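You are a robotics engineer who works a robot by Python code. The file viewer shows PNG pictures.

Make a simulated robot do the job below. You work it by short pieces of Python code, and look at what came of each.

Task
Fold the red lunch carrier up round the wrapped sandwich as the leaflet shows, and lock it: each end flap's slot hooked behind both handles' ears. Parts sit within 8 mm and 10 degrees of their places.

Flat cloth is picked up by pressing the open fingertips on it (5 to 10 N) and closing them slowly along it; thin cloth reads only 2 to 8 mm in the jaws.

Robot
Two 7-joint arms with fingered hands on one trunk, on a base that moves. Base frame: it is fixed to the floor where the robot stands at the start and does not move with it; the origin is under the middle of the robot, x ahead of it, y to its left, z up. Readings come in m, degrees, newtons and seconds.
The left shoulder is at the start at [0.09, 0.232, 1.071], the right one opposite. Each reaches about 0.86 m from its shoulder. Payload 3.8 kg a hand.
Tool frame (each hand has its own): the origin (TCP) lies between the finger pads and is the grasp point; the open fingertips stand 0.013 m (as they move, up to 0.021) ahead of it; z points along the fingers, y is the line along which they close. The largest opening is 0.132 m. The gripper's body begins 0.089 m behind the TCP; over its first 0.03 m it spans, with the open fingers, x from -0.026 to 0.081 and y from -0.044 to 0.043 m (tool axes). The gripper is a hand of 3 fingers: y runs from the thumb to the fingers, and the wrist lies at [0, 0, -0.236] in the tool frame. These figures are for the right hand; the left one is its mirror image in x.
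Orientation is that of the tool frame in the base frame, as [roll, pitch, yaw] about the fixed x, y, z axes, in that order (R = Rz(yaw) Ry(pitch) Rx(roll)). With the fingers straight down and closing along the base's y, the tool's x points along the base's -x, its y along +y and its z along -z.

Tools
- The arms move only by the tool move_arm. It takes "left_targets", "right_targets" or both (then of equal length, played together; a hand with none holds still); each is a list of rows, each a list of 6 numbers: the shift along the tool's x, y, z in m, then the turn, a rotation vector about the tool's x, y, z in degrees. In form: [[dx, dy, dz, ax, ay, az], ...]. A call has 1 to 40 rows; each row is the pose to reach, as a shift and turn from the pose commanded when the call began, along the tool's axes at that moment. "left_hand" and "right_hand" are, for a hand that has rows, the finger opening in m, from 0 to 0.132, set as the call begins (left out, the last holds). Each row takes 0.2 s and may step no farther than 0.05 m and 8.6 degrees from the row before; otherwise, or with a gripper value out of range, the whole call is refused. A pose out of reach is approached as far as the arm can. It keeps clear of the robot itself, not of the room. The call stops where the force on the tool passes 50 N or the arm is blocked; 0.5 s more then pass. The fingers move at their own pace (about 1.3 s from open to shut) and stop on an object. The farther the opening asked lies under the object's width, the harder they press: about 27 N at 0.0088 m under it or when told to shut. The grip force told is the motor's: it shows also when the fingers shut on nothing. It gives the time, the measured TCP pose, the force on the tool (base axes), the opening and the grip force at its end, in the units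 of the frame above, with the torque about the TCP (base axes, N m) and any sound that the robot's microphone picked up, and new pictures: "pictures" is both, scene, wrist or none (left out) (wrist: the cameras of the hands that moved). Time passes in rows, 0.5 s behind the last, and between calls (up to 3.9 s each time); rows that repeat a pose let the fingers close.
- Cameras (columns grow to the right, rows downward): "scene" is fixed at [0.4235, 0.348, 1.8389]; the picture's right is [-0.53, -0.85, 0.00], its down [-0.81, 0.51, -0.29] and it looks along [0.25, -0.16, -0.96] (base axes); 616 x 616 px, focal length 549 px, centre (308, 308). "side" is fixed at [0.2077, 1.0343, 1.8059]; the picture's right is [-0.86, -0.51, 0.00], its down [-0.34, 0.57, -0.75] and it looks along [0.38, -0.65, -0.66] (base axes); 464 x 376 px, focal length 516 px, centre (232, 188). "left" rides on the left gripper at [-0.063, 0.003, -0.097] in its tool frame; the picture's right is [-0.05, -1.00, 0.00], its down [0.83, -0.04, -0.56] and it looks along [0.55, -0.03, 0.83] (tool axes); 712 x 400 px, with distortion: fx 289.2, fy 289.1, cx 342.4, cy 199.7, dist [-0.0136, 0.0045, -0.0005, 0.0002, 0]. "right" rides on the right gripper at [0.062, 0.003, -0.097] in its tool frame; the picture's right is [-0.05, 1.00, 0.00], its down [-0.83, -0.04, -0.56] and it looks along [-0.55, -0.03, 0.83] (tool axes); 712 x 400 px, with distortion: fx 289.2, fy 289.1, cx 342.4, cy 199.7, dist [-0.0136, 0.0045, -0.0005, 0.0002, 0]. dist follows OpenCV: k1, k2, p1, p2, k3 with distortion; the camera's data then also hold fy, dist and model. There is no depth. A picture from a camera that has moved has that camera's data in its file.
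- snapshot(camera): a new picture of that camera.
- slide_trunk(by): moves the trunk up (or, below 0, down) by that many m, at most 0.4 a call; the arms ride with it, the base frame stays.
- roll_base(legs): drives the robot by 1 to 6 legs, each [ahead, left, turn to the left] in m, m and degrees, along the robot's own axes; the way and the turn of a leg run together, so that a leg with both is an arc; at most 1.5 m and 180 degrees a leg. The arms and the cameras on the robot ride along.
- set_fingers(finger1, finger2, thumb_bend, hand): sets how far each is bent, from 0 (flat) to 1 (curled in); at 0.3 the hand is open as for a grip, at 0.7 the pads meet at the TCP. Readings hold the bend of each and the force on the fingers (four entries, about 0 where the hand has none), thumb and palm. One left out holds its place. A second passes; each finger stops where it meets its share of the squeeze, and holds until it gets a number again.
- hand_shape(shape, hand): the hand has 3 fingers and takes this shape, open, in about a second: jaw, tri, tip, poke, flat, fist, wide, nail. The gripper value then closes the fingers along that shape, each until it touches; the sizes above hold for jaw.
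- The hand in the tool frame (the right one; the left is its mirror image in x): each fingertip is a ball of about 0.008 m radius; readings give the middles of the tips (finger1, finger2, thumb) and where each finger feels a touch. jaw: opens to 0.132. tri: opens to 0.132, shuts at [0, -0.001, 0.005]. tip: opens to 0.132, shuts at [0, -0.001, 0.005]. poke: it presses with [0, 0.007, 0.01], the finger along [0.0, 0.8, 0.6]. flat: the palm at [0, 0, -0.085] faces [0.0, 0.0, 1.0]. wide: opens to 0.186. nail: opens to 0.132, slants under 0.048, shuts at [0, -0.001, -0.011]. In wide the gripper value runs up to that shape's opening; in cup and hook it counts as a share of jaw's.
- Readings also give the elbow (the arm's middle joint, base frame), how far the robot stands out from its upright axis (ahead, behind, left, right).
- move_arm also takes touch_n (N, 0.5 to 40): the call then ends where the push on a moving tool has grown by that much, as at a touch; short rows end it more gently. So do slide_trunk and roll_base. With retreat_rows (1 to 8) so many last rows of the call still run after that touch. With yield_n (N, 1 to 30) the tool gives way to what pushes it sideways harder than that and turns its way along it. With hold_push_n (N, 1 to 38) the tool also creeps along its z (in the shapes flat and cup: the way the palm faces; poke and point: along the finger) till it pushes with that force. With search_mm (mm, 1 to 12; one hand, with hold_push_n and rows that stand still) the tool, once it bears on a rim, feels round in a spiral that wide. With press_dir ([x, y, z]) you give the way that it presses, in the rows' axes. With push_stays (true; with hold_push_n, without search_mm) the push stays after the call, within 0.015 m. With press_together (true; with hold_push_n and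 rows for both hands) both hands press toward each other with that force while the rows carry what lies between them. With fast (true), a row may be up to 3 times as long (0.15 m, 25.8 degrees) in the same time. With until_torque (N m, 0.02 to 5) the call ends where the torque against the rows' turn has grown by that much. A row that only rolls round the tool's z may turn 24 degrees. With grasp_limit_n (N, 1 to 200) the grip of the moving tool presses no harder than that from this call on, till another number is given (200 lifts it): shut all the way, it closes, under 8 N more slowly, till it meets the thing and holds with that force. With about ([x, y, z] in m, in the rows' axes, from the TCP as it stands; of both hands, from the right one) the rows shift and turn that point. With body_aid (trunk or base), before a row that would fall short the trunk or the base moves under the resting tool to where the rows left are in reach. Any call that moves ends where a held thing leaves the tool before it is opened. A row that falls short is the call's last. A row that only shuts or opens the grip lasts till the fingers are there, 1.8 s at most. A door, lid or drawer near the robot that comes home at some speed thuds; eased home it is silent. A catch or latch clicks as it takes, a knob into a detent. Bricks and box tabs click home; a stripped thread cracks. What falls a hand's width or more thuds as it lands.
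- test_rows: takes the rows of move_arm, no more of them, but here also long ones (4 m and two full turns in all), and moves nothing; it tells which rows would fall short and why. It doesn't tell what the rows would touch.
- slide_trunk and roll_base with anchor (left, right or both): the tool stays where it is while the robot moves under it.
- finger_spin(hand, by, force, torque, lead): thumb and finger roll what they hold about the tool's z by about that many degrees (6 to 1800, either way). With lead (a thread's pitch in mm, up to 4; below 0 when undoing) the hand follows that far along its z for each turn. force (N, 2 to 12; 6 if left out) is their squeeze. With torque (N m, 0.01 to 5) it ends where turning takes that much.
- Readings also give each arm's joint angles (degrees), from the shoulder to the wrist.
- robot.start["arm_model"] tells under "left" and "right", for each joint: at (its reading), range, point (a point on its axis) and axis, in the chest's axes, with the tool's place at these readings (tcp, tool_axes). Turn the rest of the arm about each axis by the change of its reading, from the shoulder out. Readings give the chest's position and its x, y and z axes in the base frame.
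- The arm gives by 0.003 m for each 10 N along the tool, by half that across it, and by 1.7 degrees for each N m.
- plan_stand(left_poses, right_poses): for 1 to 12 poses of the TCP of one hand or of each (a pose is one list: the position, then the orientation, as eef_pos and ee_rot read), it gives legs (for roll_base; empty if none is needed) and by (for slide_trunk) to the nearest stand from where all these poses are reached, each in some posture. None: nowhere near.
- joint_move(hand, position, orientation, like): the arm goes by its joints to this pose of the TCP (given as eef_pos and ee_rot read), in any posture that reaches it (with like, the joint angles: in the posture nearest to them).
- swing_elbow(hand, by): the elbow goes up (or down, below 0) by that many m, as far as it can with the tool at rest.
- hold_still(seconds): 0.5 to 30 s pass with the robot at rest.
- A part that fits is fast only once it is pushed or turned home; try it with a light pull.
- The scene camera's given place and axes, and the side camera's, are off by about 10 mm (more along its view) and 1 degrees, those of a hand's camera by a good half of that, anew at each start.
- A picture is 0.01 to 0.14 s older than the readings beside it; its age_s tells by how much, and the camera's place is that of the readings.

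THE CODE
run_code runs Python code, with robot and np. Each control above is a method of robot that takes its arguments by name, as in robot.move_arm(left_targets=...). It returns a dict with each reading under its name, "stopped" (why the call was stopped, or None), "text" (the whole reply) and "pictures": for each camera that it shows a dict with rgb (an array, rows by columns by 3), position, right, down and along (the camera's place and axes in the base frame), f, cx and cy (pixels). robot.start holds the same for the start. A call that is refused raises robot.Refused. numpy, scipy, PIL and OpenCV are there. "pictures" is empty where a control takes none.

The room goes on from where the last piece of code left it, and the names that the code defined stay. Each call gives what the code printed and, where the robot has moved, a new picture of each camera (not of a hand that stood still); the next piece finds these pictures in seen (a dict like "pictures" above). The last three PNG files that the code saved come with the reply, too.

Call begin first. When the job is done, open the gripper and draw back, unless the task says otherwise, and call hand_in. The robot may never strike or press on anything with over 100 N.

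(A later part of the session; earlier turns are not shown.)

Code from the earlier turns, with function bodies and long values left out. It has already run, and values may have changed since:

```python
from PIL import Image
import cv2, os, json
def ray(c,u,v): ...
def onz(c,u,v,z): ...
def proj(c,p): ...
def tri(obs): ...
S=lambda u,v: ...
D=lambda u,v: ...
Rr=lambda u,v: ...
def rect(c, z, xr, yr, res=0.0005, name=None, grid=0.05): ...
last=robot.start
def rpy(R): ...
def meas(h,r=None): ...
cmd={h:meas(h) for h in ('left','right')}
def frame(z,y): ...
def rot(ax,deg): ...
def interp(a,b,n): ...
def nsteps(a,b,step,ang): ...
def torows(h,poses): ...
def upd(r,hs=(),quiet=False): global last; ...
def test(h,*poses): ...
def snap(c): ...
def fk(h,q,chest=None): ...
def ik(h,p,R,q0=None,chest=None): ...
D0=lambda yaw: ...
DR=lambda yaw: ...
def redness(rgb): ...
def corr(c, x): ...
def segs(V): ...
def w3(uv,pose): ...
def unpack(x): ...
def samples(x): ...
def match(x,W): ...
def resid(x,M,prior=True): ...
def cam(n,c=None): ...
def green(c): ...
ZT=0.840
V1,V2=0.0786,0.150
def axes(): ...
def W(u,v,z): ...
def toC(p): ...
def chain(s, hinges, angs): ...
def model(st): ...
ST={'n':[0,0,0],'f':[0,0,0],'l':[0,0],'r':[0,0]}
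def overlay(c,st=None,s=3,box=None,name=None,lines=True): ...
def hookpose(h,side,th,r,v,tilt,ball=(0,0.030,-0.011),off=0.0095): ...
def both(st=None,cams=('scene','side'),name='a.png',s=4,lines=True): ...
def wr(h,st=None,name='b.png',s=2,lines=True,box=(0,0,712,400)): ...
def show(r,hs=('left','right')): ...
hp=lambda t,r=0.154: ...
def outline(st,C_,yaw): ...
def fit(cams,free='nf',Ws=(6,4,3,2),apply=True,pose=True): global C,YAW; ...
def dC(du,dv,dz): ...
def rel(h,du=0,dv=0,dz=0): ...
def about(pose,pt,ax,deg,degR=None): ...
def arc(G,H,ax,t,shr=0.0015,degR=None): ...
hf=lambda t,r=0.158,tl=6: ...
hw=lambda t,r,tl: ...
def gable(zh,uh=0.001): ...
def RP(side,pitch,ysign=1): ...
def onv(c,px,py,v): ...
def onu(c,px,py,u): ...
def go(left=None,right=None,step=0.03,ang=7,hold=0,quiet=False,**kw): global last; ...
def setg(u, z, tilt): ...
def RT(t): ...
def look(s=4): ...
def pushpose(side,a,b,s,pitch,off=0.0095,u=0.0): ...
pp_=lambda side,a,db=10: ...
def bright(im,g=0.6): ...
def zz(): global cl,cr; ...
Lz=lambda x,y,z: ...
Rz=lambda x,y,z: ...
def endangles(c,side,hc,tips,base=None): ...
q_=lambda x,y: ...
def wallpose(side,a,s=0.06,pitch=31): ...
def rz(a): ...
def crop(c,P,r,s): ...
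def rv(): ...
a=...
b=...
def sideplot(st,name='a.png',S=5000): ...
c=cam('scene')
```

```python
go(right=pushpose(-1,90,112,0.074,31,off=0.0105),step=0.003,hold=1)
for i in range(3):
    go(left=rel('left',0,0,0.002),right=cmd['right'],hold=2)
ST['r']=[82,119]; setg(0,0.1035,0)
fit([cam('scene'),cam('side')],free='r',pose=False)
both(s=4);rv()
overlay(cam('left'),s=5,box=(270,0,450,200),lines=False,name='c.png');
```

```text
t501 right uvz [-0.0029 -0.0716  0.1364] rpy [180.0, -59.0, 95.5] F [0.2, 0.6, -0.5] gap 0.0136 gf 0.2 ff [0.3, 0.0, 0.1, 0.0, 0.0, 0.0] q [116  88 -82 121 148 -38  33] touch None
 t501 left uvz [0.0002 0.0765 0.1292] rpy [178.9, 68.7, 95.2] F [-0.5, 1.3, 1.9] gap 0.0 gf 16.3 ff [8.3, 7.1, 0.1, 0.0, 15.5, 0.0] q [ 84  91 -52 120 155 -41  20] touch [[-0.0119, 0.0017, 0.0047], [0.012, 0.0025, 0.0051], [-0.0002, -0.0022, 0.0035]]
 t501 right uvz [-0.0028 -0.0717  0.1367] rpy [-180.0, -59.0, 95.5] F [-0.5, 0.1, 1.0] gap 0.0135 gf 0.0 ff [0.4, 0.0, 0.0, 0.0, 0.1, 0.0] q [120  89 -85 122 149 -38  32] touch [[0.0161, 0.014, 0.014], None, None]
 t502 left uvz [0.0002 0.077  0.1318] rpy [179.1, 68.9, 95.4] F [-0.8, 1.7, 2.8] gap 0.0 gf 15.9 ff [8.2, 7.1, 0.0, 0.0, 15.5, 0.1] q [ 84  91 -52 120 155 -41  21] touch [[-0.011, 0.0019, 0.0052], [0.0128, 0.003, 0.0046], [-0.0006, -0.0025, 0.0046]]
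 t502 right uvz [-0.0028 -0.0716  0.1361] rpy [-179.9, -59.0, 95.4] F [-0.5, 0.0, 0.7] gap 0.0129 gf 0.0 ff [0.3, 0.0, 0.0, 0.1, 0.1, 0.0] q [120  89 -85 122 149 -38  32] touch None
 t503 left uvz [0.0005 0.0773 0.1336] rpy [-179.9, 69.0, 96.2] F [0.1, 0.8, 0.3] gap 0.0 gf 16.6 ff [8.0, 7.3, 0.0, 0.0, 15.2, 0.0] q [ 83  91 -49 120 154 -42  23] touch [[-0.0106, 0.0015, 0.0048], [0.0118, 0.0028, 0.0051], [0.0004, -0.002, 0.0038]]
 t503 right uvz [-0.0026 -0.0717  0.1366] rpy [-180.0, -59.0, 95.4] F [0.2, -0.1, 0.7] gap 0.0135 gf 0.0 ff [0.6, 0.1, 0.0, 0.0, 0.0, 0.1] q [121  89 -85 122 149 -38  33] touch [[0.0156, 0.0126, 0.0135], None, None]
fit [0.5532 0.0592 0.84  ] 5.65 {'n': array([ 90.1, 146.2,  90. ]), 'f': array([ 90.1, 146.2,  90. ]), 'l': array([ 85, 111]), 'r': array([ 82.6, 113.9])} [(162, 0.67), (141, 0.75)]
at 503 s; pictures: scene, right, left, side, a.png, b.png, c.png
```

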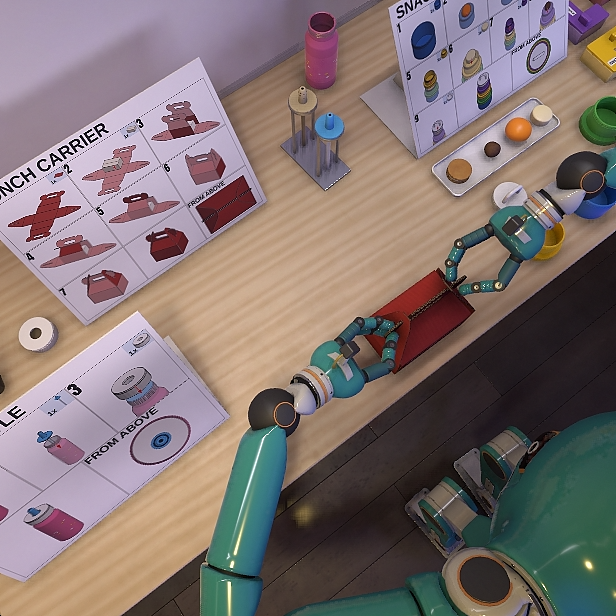

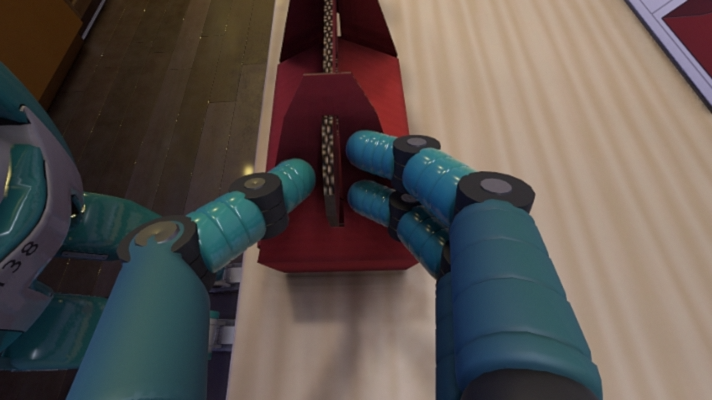

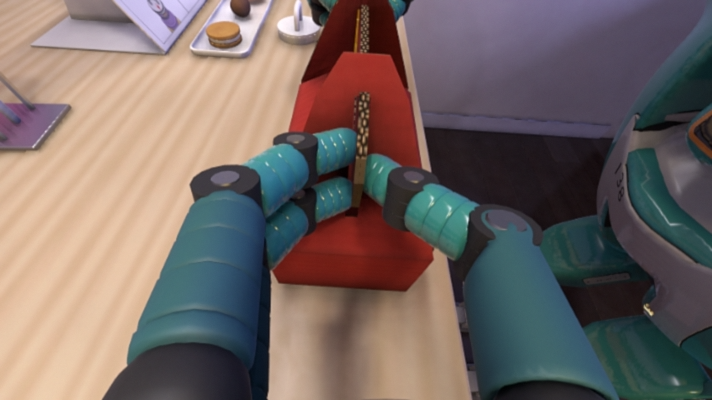

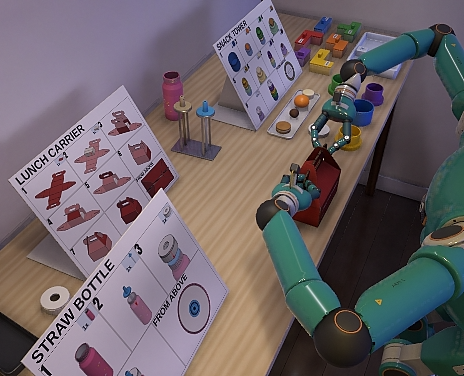

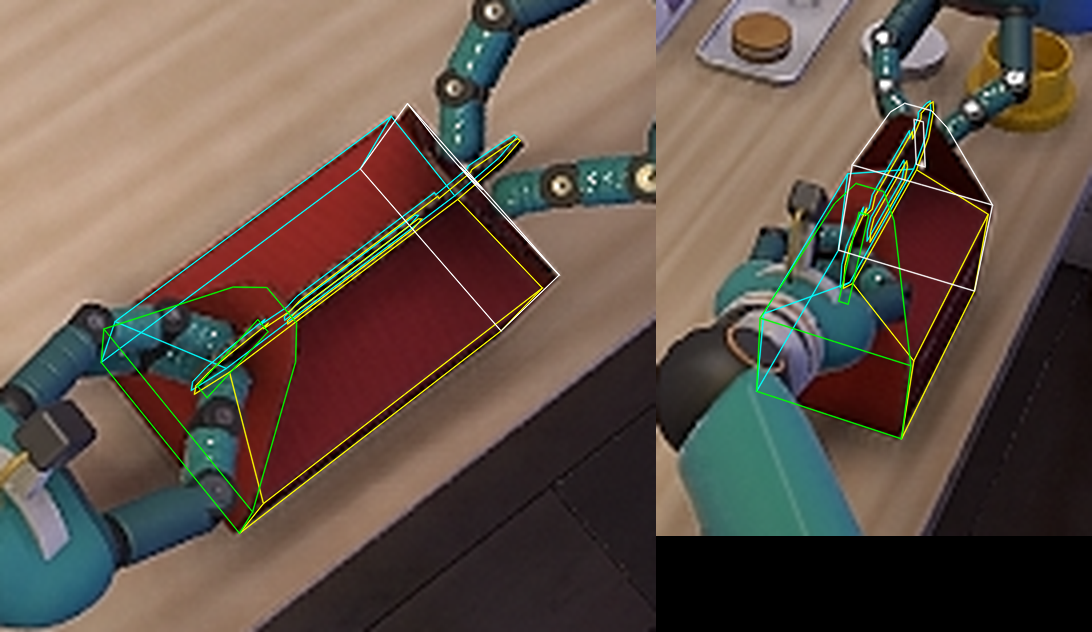

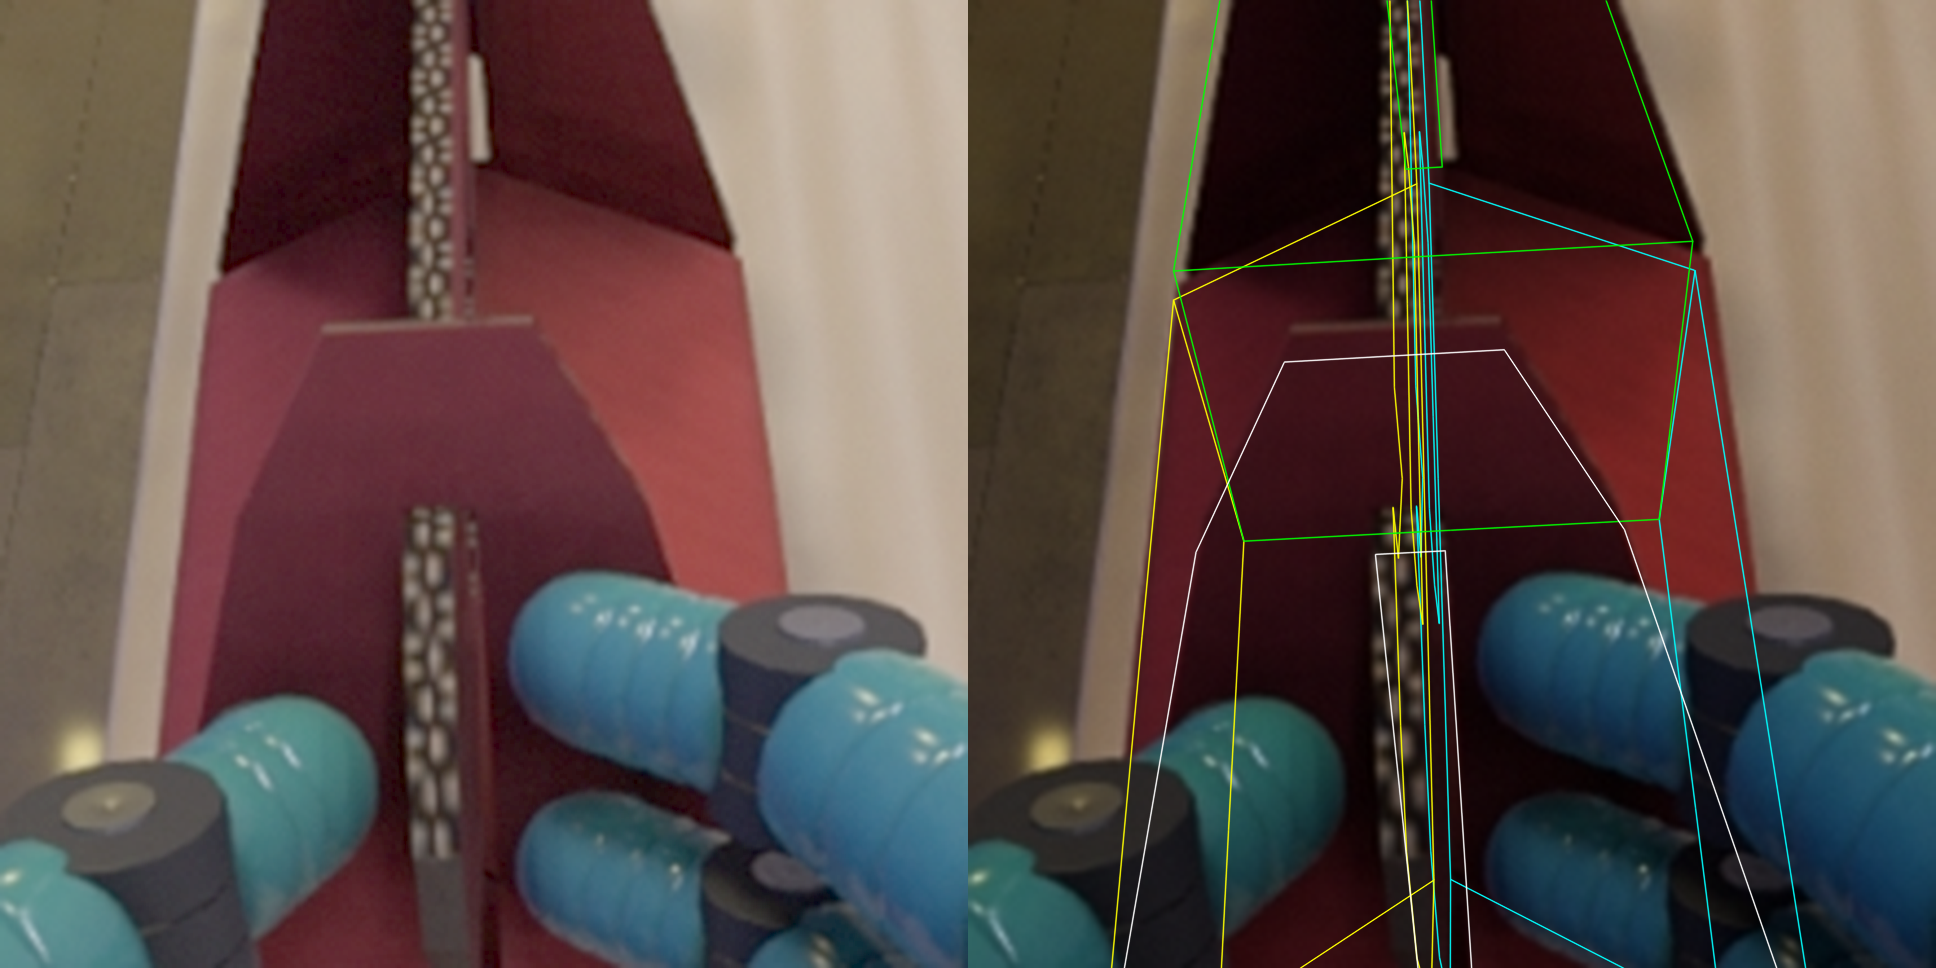

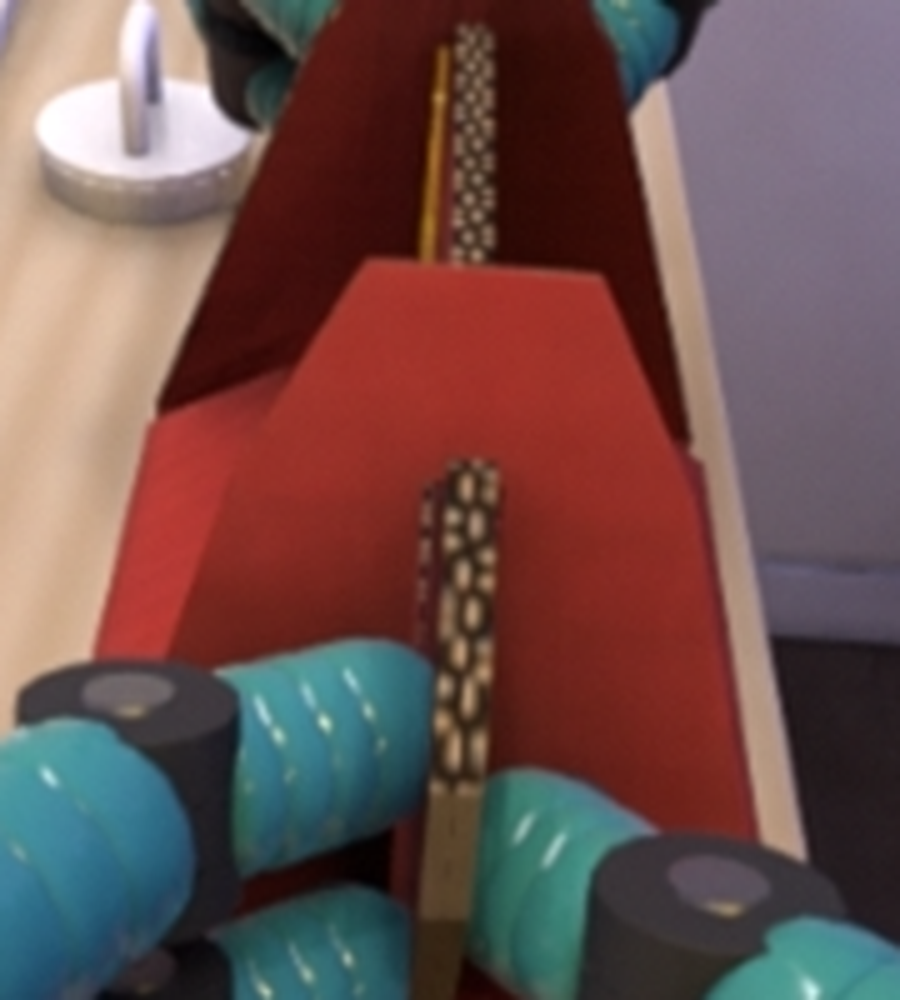

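```python
go(right=[rel('right',0,-0.012,0.001)],step=0.003,hold=1)
go(right=[rel('right',0,-0.04,0.005)],step=0.01,hold=2); show(last,['left'])
ST['r']=[83,113]
cams=[cam('scene'),cam('side'),cam('right')]
fit(cams,free='r',apply=True)
both(s=4);rv()
```

```text
t504 right uvz [-0.0016 -0.0831  0.1368] rpy [-179.9, -59.1, 95.3] F [0.6, -0.6, -0.3] gap 0.0134 gf 0.1 ff [0.0, 0.0, 0.0, 0.0, 0.0, 0.0] q [120  91 -84 121 150 -40  31] touch None
 t506 right uvz [-0.0013 -0.1244  0.1435] rpy [179.9, -59.0, 95.4] F [-1.1, -0.3, 0.0] gap 0.0134 gf 0.0 ff [0.0, 0.0, 0.1, 0.0, 0.0, 0.0] q [117  96 -81 120 154 -46  26] touch None
 t506 left uvz [0.0006 0.0774 0.1335] rpy [-179.9, 69.0, 96.2] F [0.3, 0.8, -0.2] gap 0.0 gf 16.1 ff [8.0, 7.2, 0.1, 0.1, 15.2, 0.0] q [ 83  91 -49 120 154 -42  23] touch [[-0.0107, 0.0022, 0.0052], [0.0121, 0.0032, 0.0048], [0.0001, -0.0016, 0.0035]]
fit [0.5533 0.0489 0.84  ] 5.52 {'n': array([ 90.1, 146.2,  90. ]), 'f': array([ 90.1, 146.2,  90. ]), 'l': array([ 85, 111]), 'r': array([ 91.8, 113. ])} [(226, 0.27), (143, 0.7), (110, 1.01)]
at 506 s; pictures: scene, right, side, a.png, b.png
```

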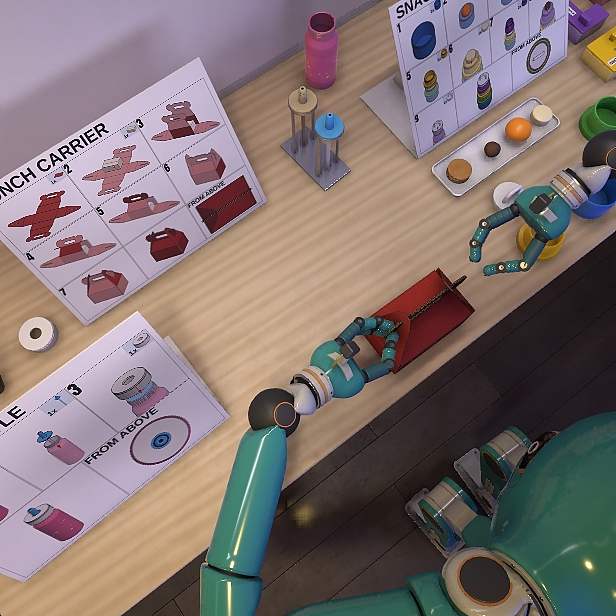

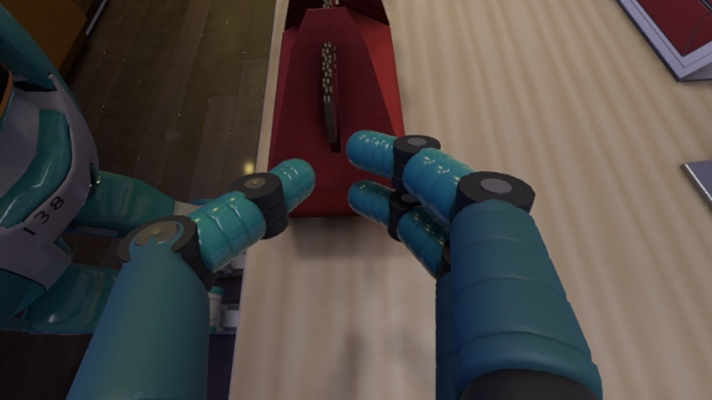

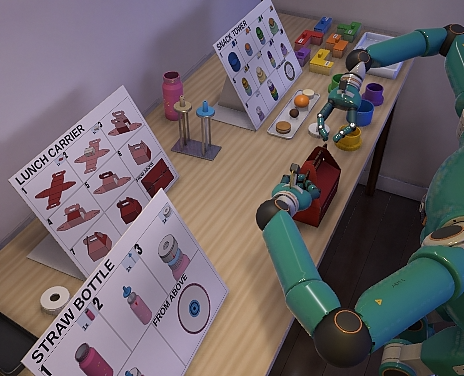

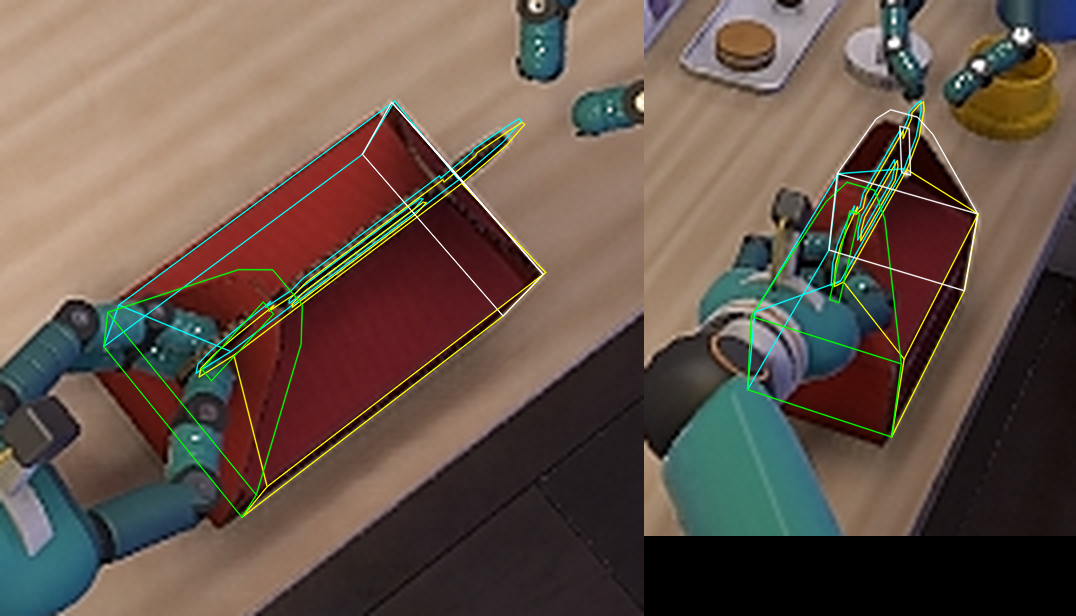

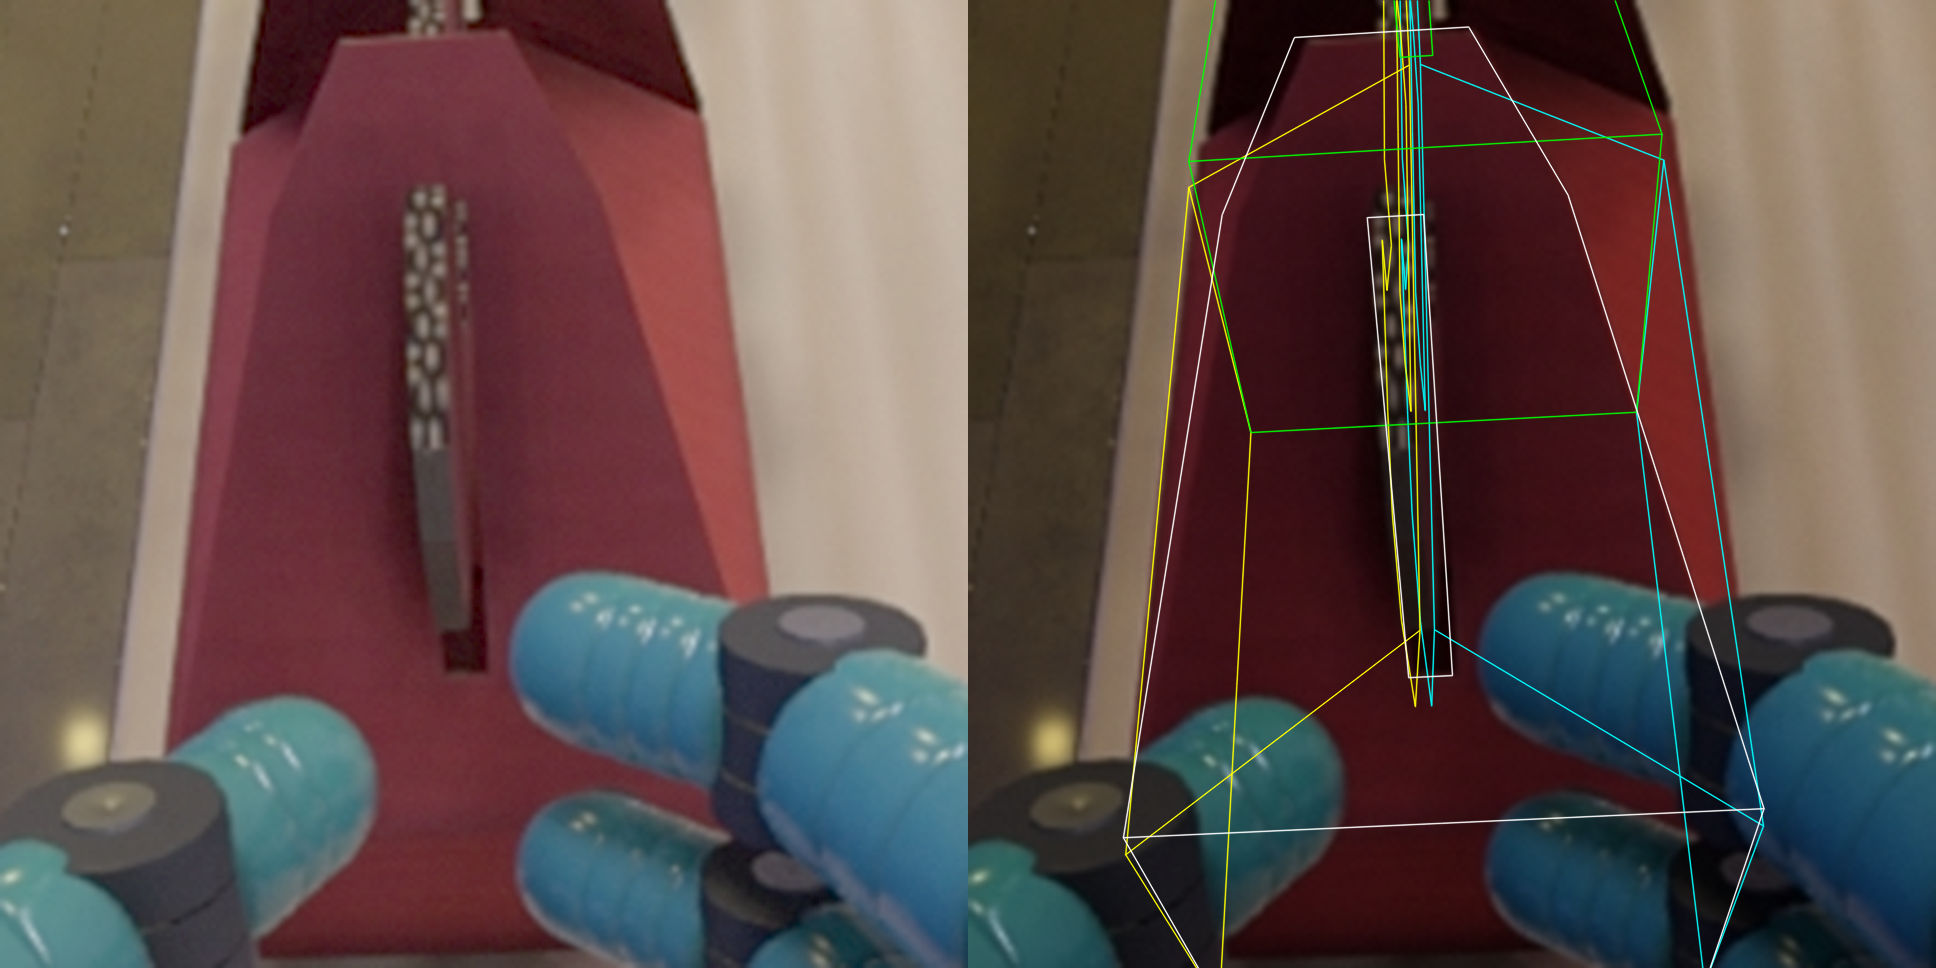

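```python
C=np.array([0.5532,0.0592,ZT]);YAW=5.65;ST['r']=[82,118]
w0=wallpose(-1,66,0.066); print(toC(w0[0]))
go(right=[(W(0,-0.135,0.10),w0[1]),(w0[0]+dC(0,-0.004,0.004),w0[1]),wallpose(-1,76,0.066)],step=0.012,hold=2,right_hand=0.004)
for a in (79,81,83,85,87,88.5,90):
    r=go(right=wallpose(-1,a,0.066),step=0.003,hold=2)
    if max(r['right_finger forces'])>3.5: print('force');break
show(last,['left'])
ST['r']=[a,112]
both(s=4);rv()
overlay(cam('left'),s=5,box=(270,0,450,200),lines=False,name='c.png');
```

```text
[ 0.001  -0.1255  0.0493]
 t508 right uvz [ 0.     -0.1155  0.0523] rpy [-179.9, -59.0, 95.4] F [0.3, -0.3, 0.0] gap 0.0034 gf 0.0 ff [0.0, 0.0, 0.0, 0.0, 0.0, 0.0] q [106  92 -85 120 153 -37  15] touch None
 t509 right uvz [ 0.0002 -0.1123  0.0532] rpy [179.9, -59.1, 95.3] F [-0.1, 0.2, 0.3] gap 0.0034 gf 0.0 ff [0.0, 0.0, 0.0, 0.0, 0.1, 0.0] q [106  91 -85 120 152 -37  15] touch None
 t510 right uvz [ 0.0024 -0.1105  0.0556] rpy [-179.8, -59.0, 95.4] F [-0.8, -0.6, -0.7] gap 0.0034 gf 0.0 ff [0.0, 0.0, 0.1, 0.1, 0.0, 0.0] q [106  91 -85 120 152 -36  16] touch None
 t511 right uvz [ 0.0003 -0.1083  0.0553] rpy [-179.8, -59.0, 95.4] F [0.2, 0.5, -0.7] gap 0.0034 gf 0.0 ff [0.4, 0.1, 0.0, 0.0, 0.0, 0.0] q [107  91 -85 121 152 -36  16] touch [[0.0153, 0.0078, 0.0143], None, None]
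 t512 right uvz [ 0.0014 -0.1067  0.0558] rpy [-179.9, -59.0, 95.2] F [-0.7, -2.8, -1.2] gap 0.0032 gf 0.0 ff [3.0, 0.1, 0.0, 0.1, 0.0, 0.0] q [107  91 -85 120 151 -36  17] touch [[0.0158, 0.0079, 0.0132], None, None]
 t512 right uvz [ 0.0015 -0.1052  0.0567] rpy [-179.9, -59.0, 95.2] F [0.4, -3.6, -0.7] gap 0.0034 gf 0.0 ff [4.2, 0.1, 0.0, 0.0, 0.0, 0.1] q [107  90 -85 121 151 -36  18] touch [[0.0167, 0.009, 0.0149], None, None]
force
 t512 left uvz [0.0004 0.0778 0.1339] rpy [180.0, 69.0, 96.2] F [0.2, 4.5, 0.7] gap 0.0 gf 15.9 ff [8.6, 7.3, 0.0, 0.1, 16.0, 0.0] q [ 83  91 -49 120 154 -42  22] touch [[-0.0114, 0.0017, 0.0045], [0.0118, 0.003, 0.0052], [0.0, -0.0022, 0.0039]]
at 512 s; pictures: scene, right, side, a.png, b.png, c.png
```

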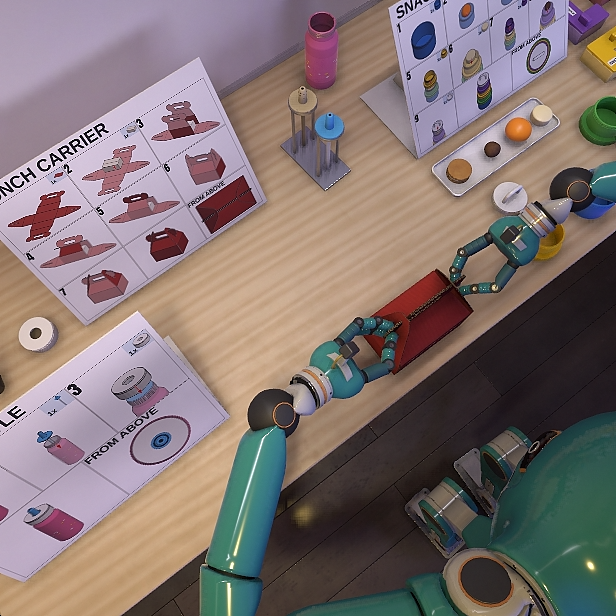

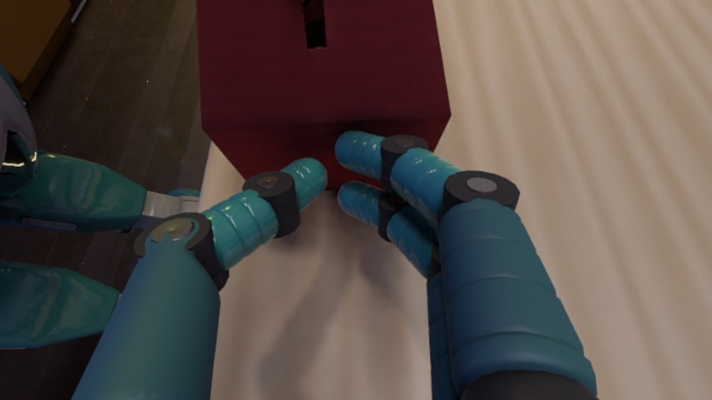

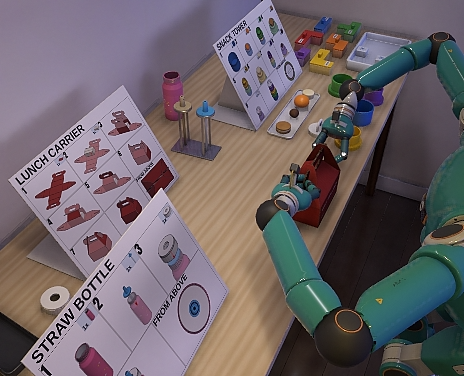

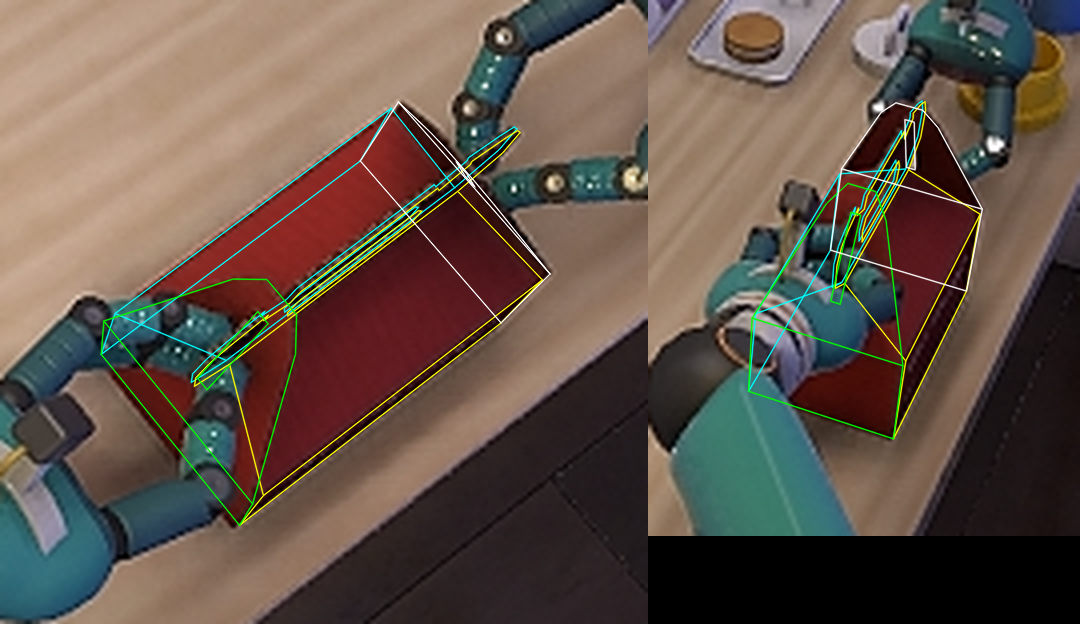

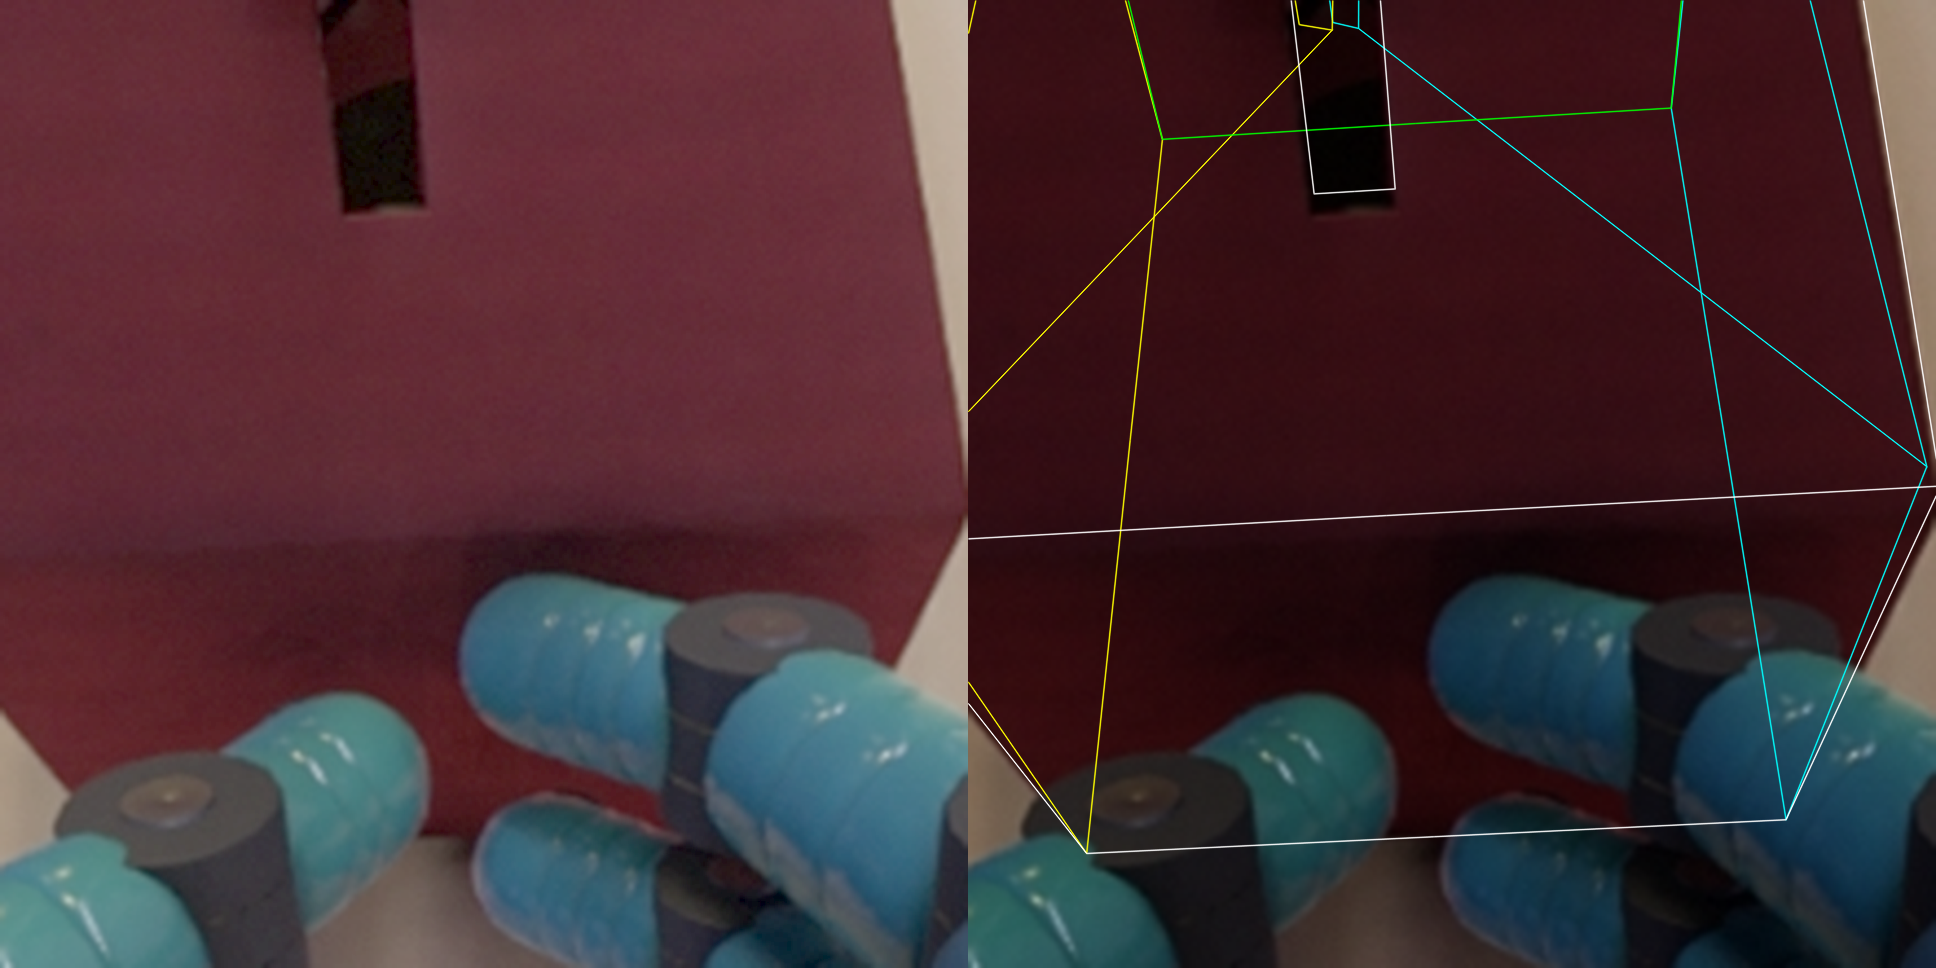

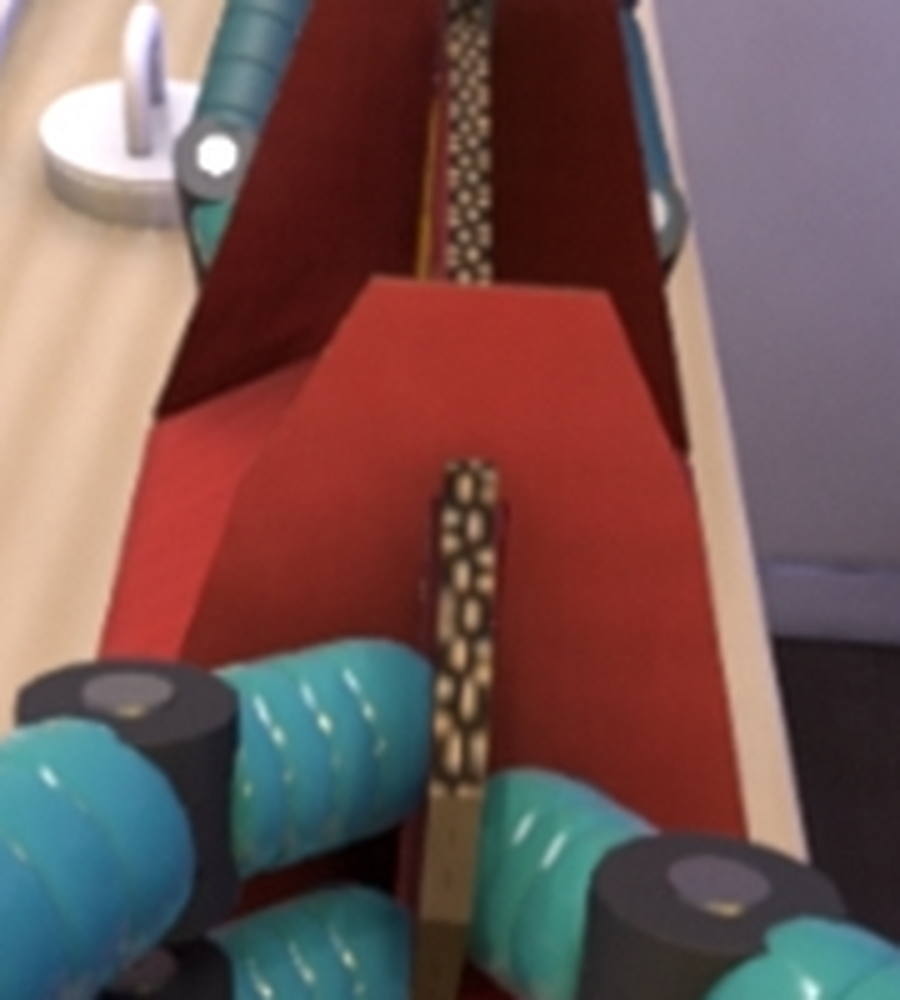

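```python
go(right=[wallpose(-1,78,0.066)],step=0.003,hold=1)
go(right=[(W(0,-0.14,0.075),w0[1]),(W(0,-0.15,0.15),RP(-1,31,1))],step=0.012,hold=3); show(last,['left'])
ST['r']=[84,115]
both(s=5); wr('right',name='b.png',s=2.5); wr('right',name='c.png',s=2.5,lines=False)
```

```text
t513 right uvz [-0.0002 -0.1138  0.0557] rpy [-179.9, -59.1, 95.4] F [-0.1, -0.6, -0.1] gap 0.0028 gf 0.1 ff [0.0, 0.1, 0.0, 0.1, 0.0, 0.2] q [106  92 -84 120 152 -37  16] touch None
 t516 right uvz [-0.0008 -0.1496  0.151 ] rpy [-180.0, -59.1, 95.4] F [-0.7, 1.3, 0.4] gap 0.0029 gf 0.1 ff [0.0, 0.0, 0.0, 0.0, 0.0, 0.0] q [112  99 -76 118 156 -51  23] touch None
 t516 left uvz [0.0002 0.0775 0.1327] rpy [179.9, 69.2, 96.2] F [-0.7, -0.1, 0.4] gap 0.0 gf 16.1 ff [8.3, 7.1, 0.1, 0.0, 15.4, 0.0] q [ 83  91 -49 120 154 -42  22] touch [[-0.0103, 0.0025, 0.0052], [0.012, 0.0035, 0.0054], [0.0002, -0.0019, 0.0035]]
at 516 s; pictures: scene, right, side, a.png, b.png, c.png
```

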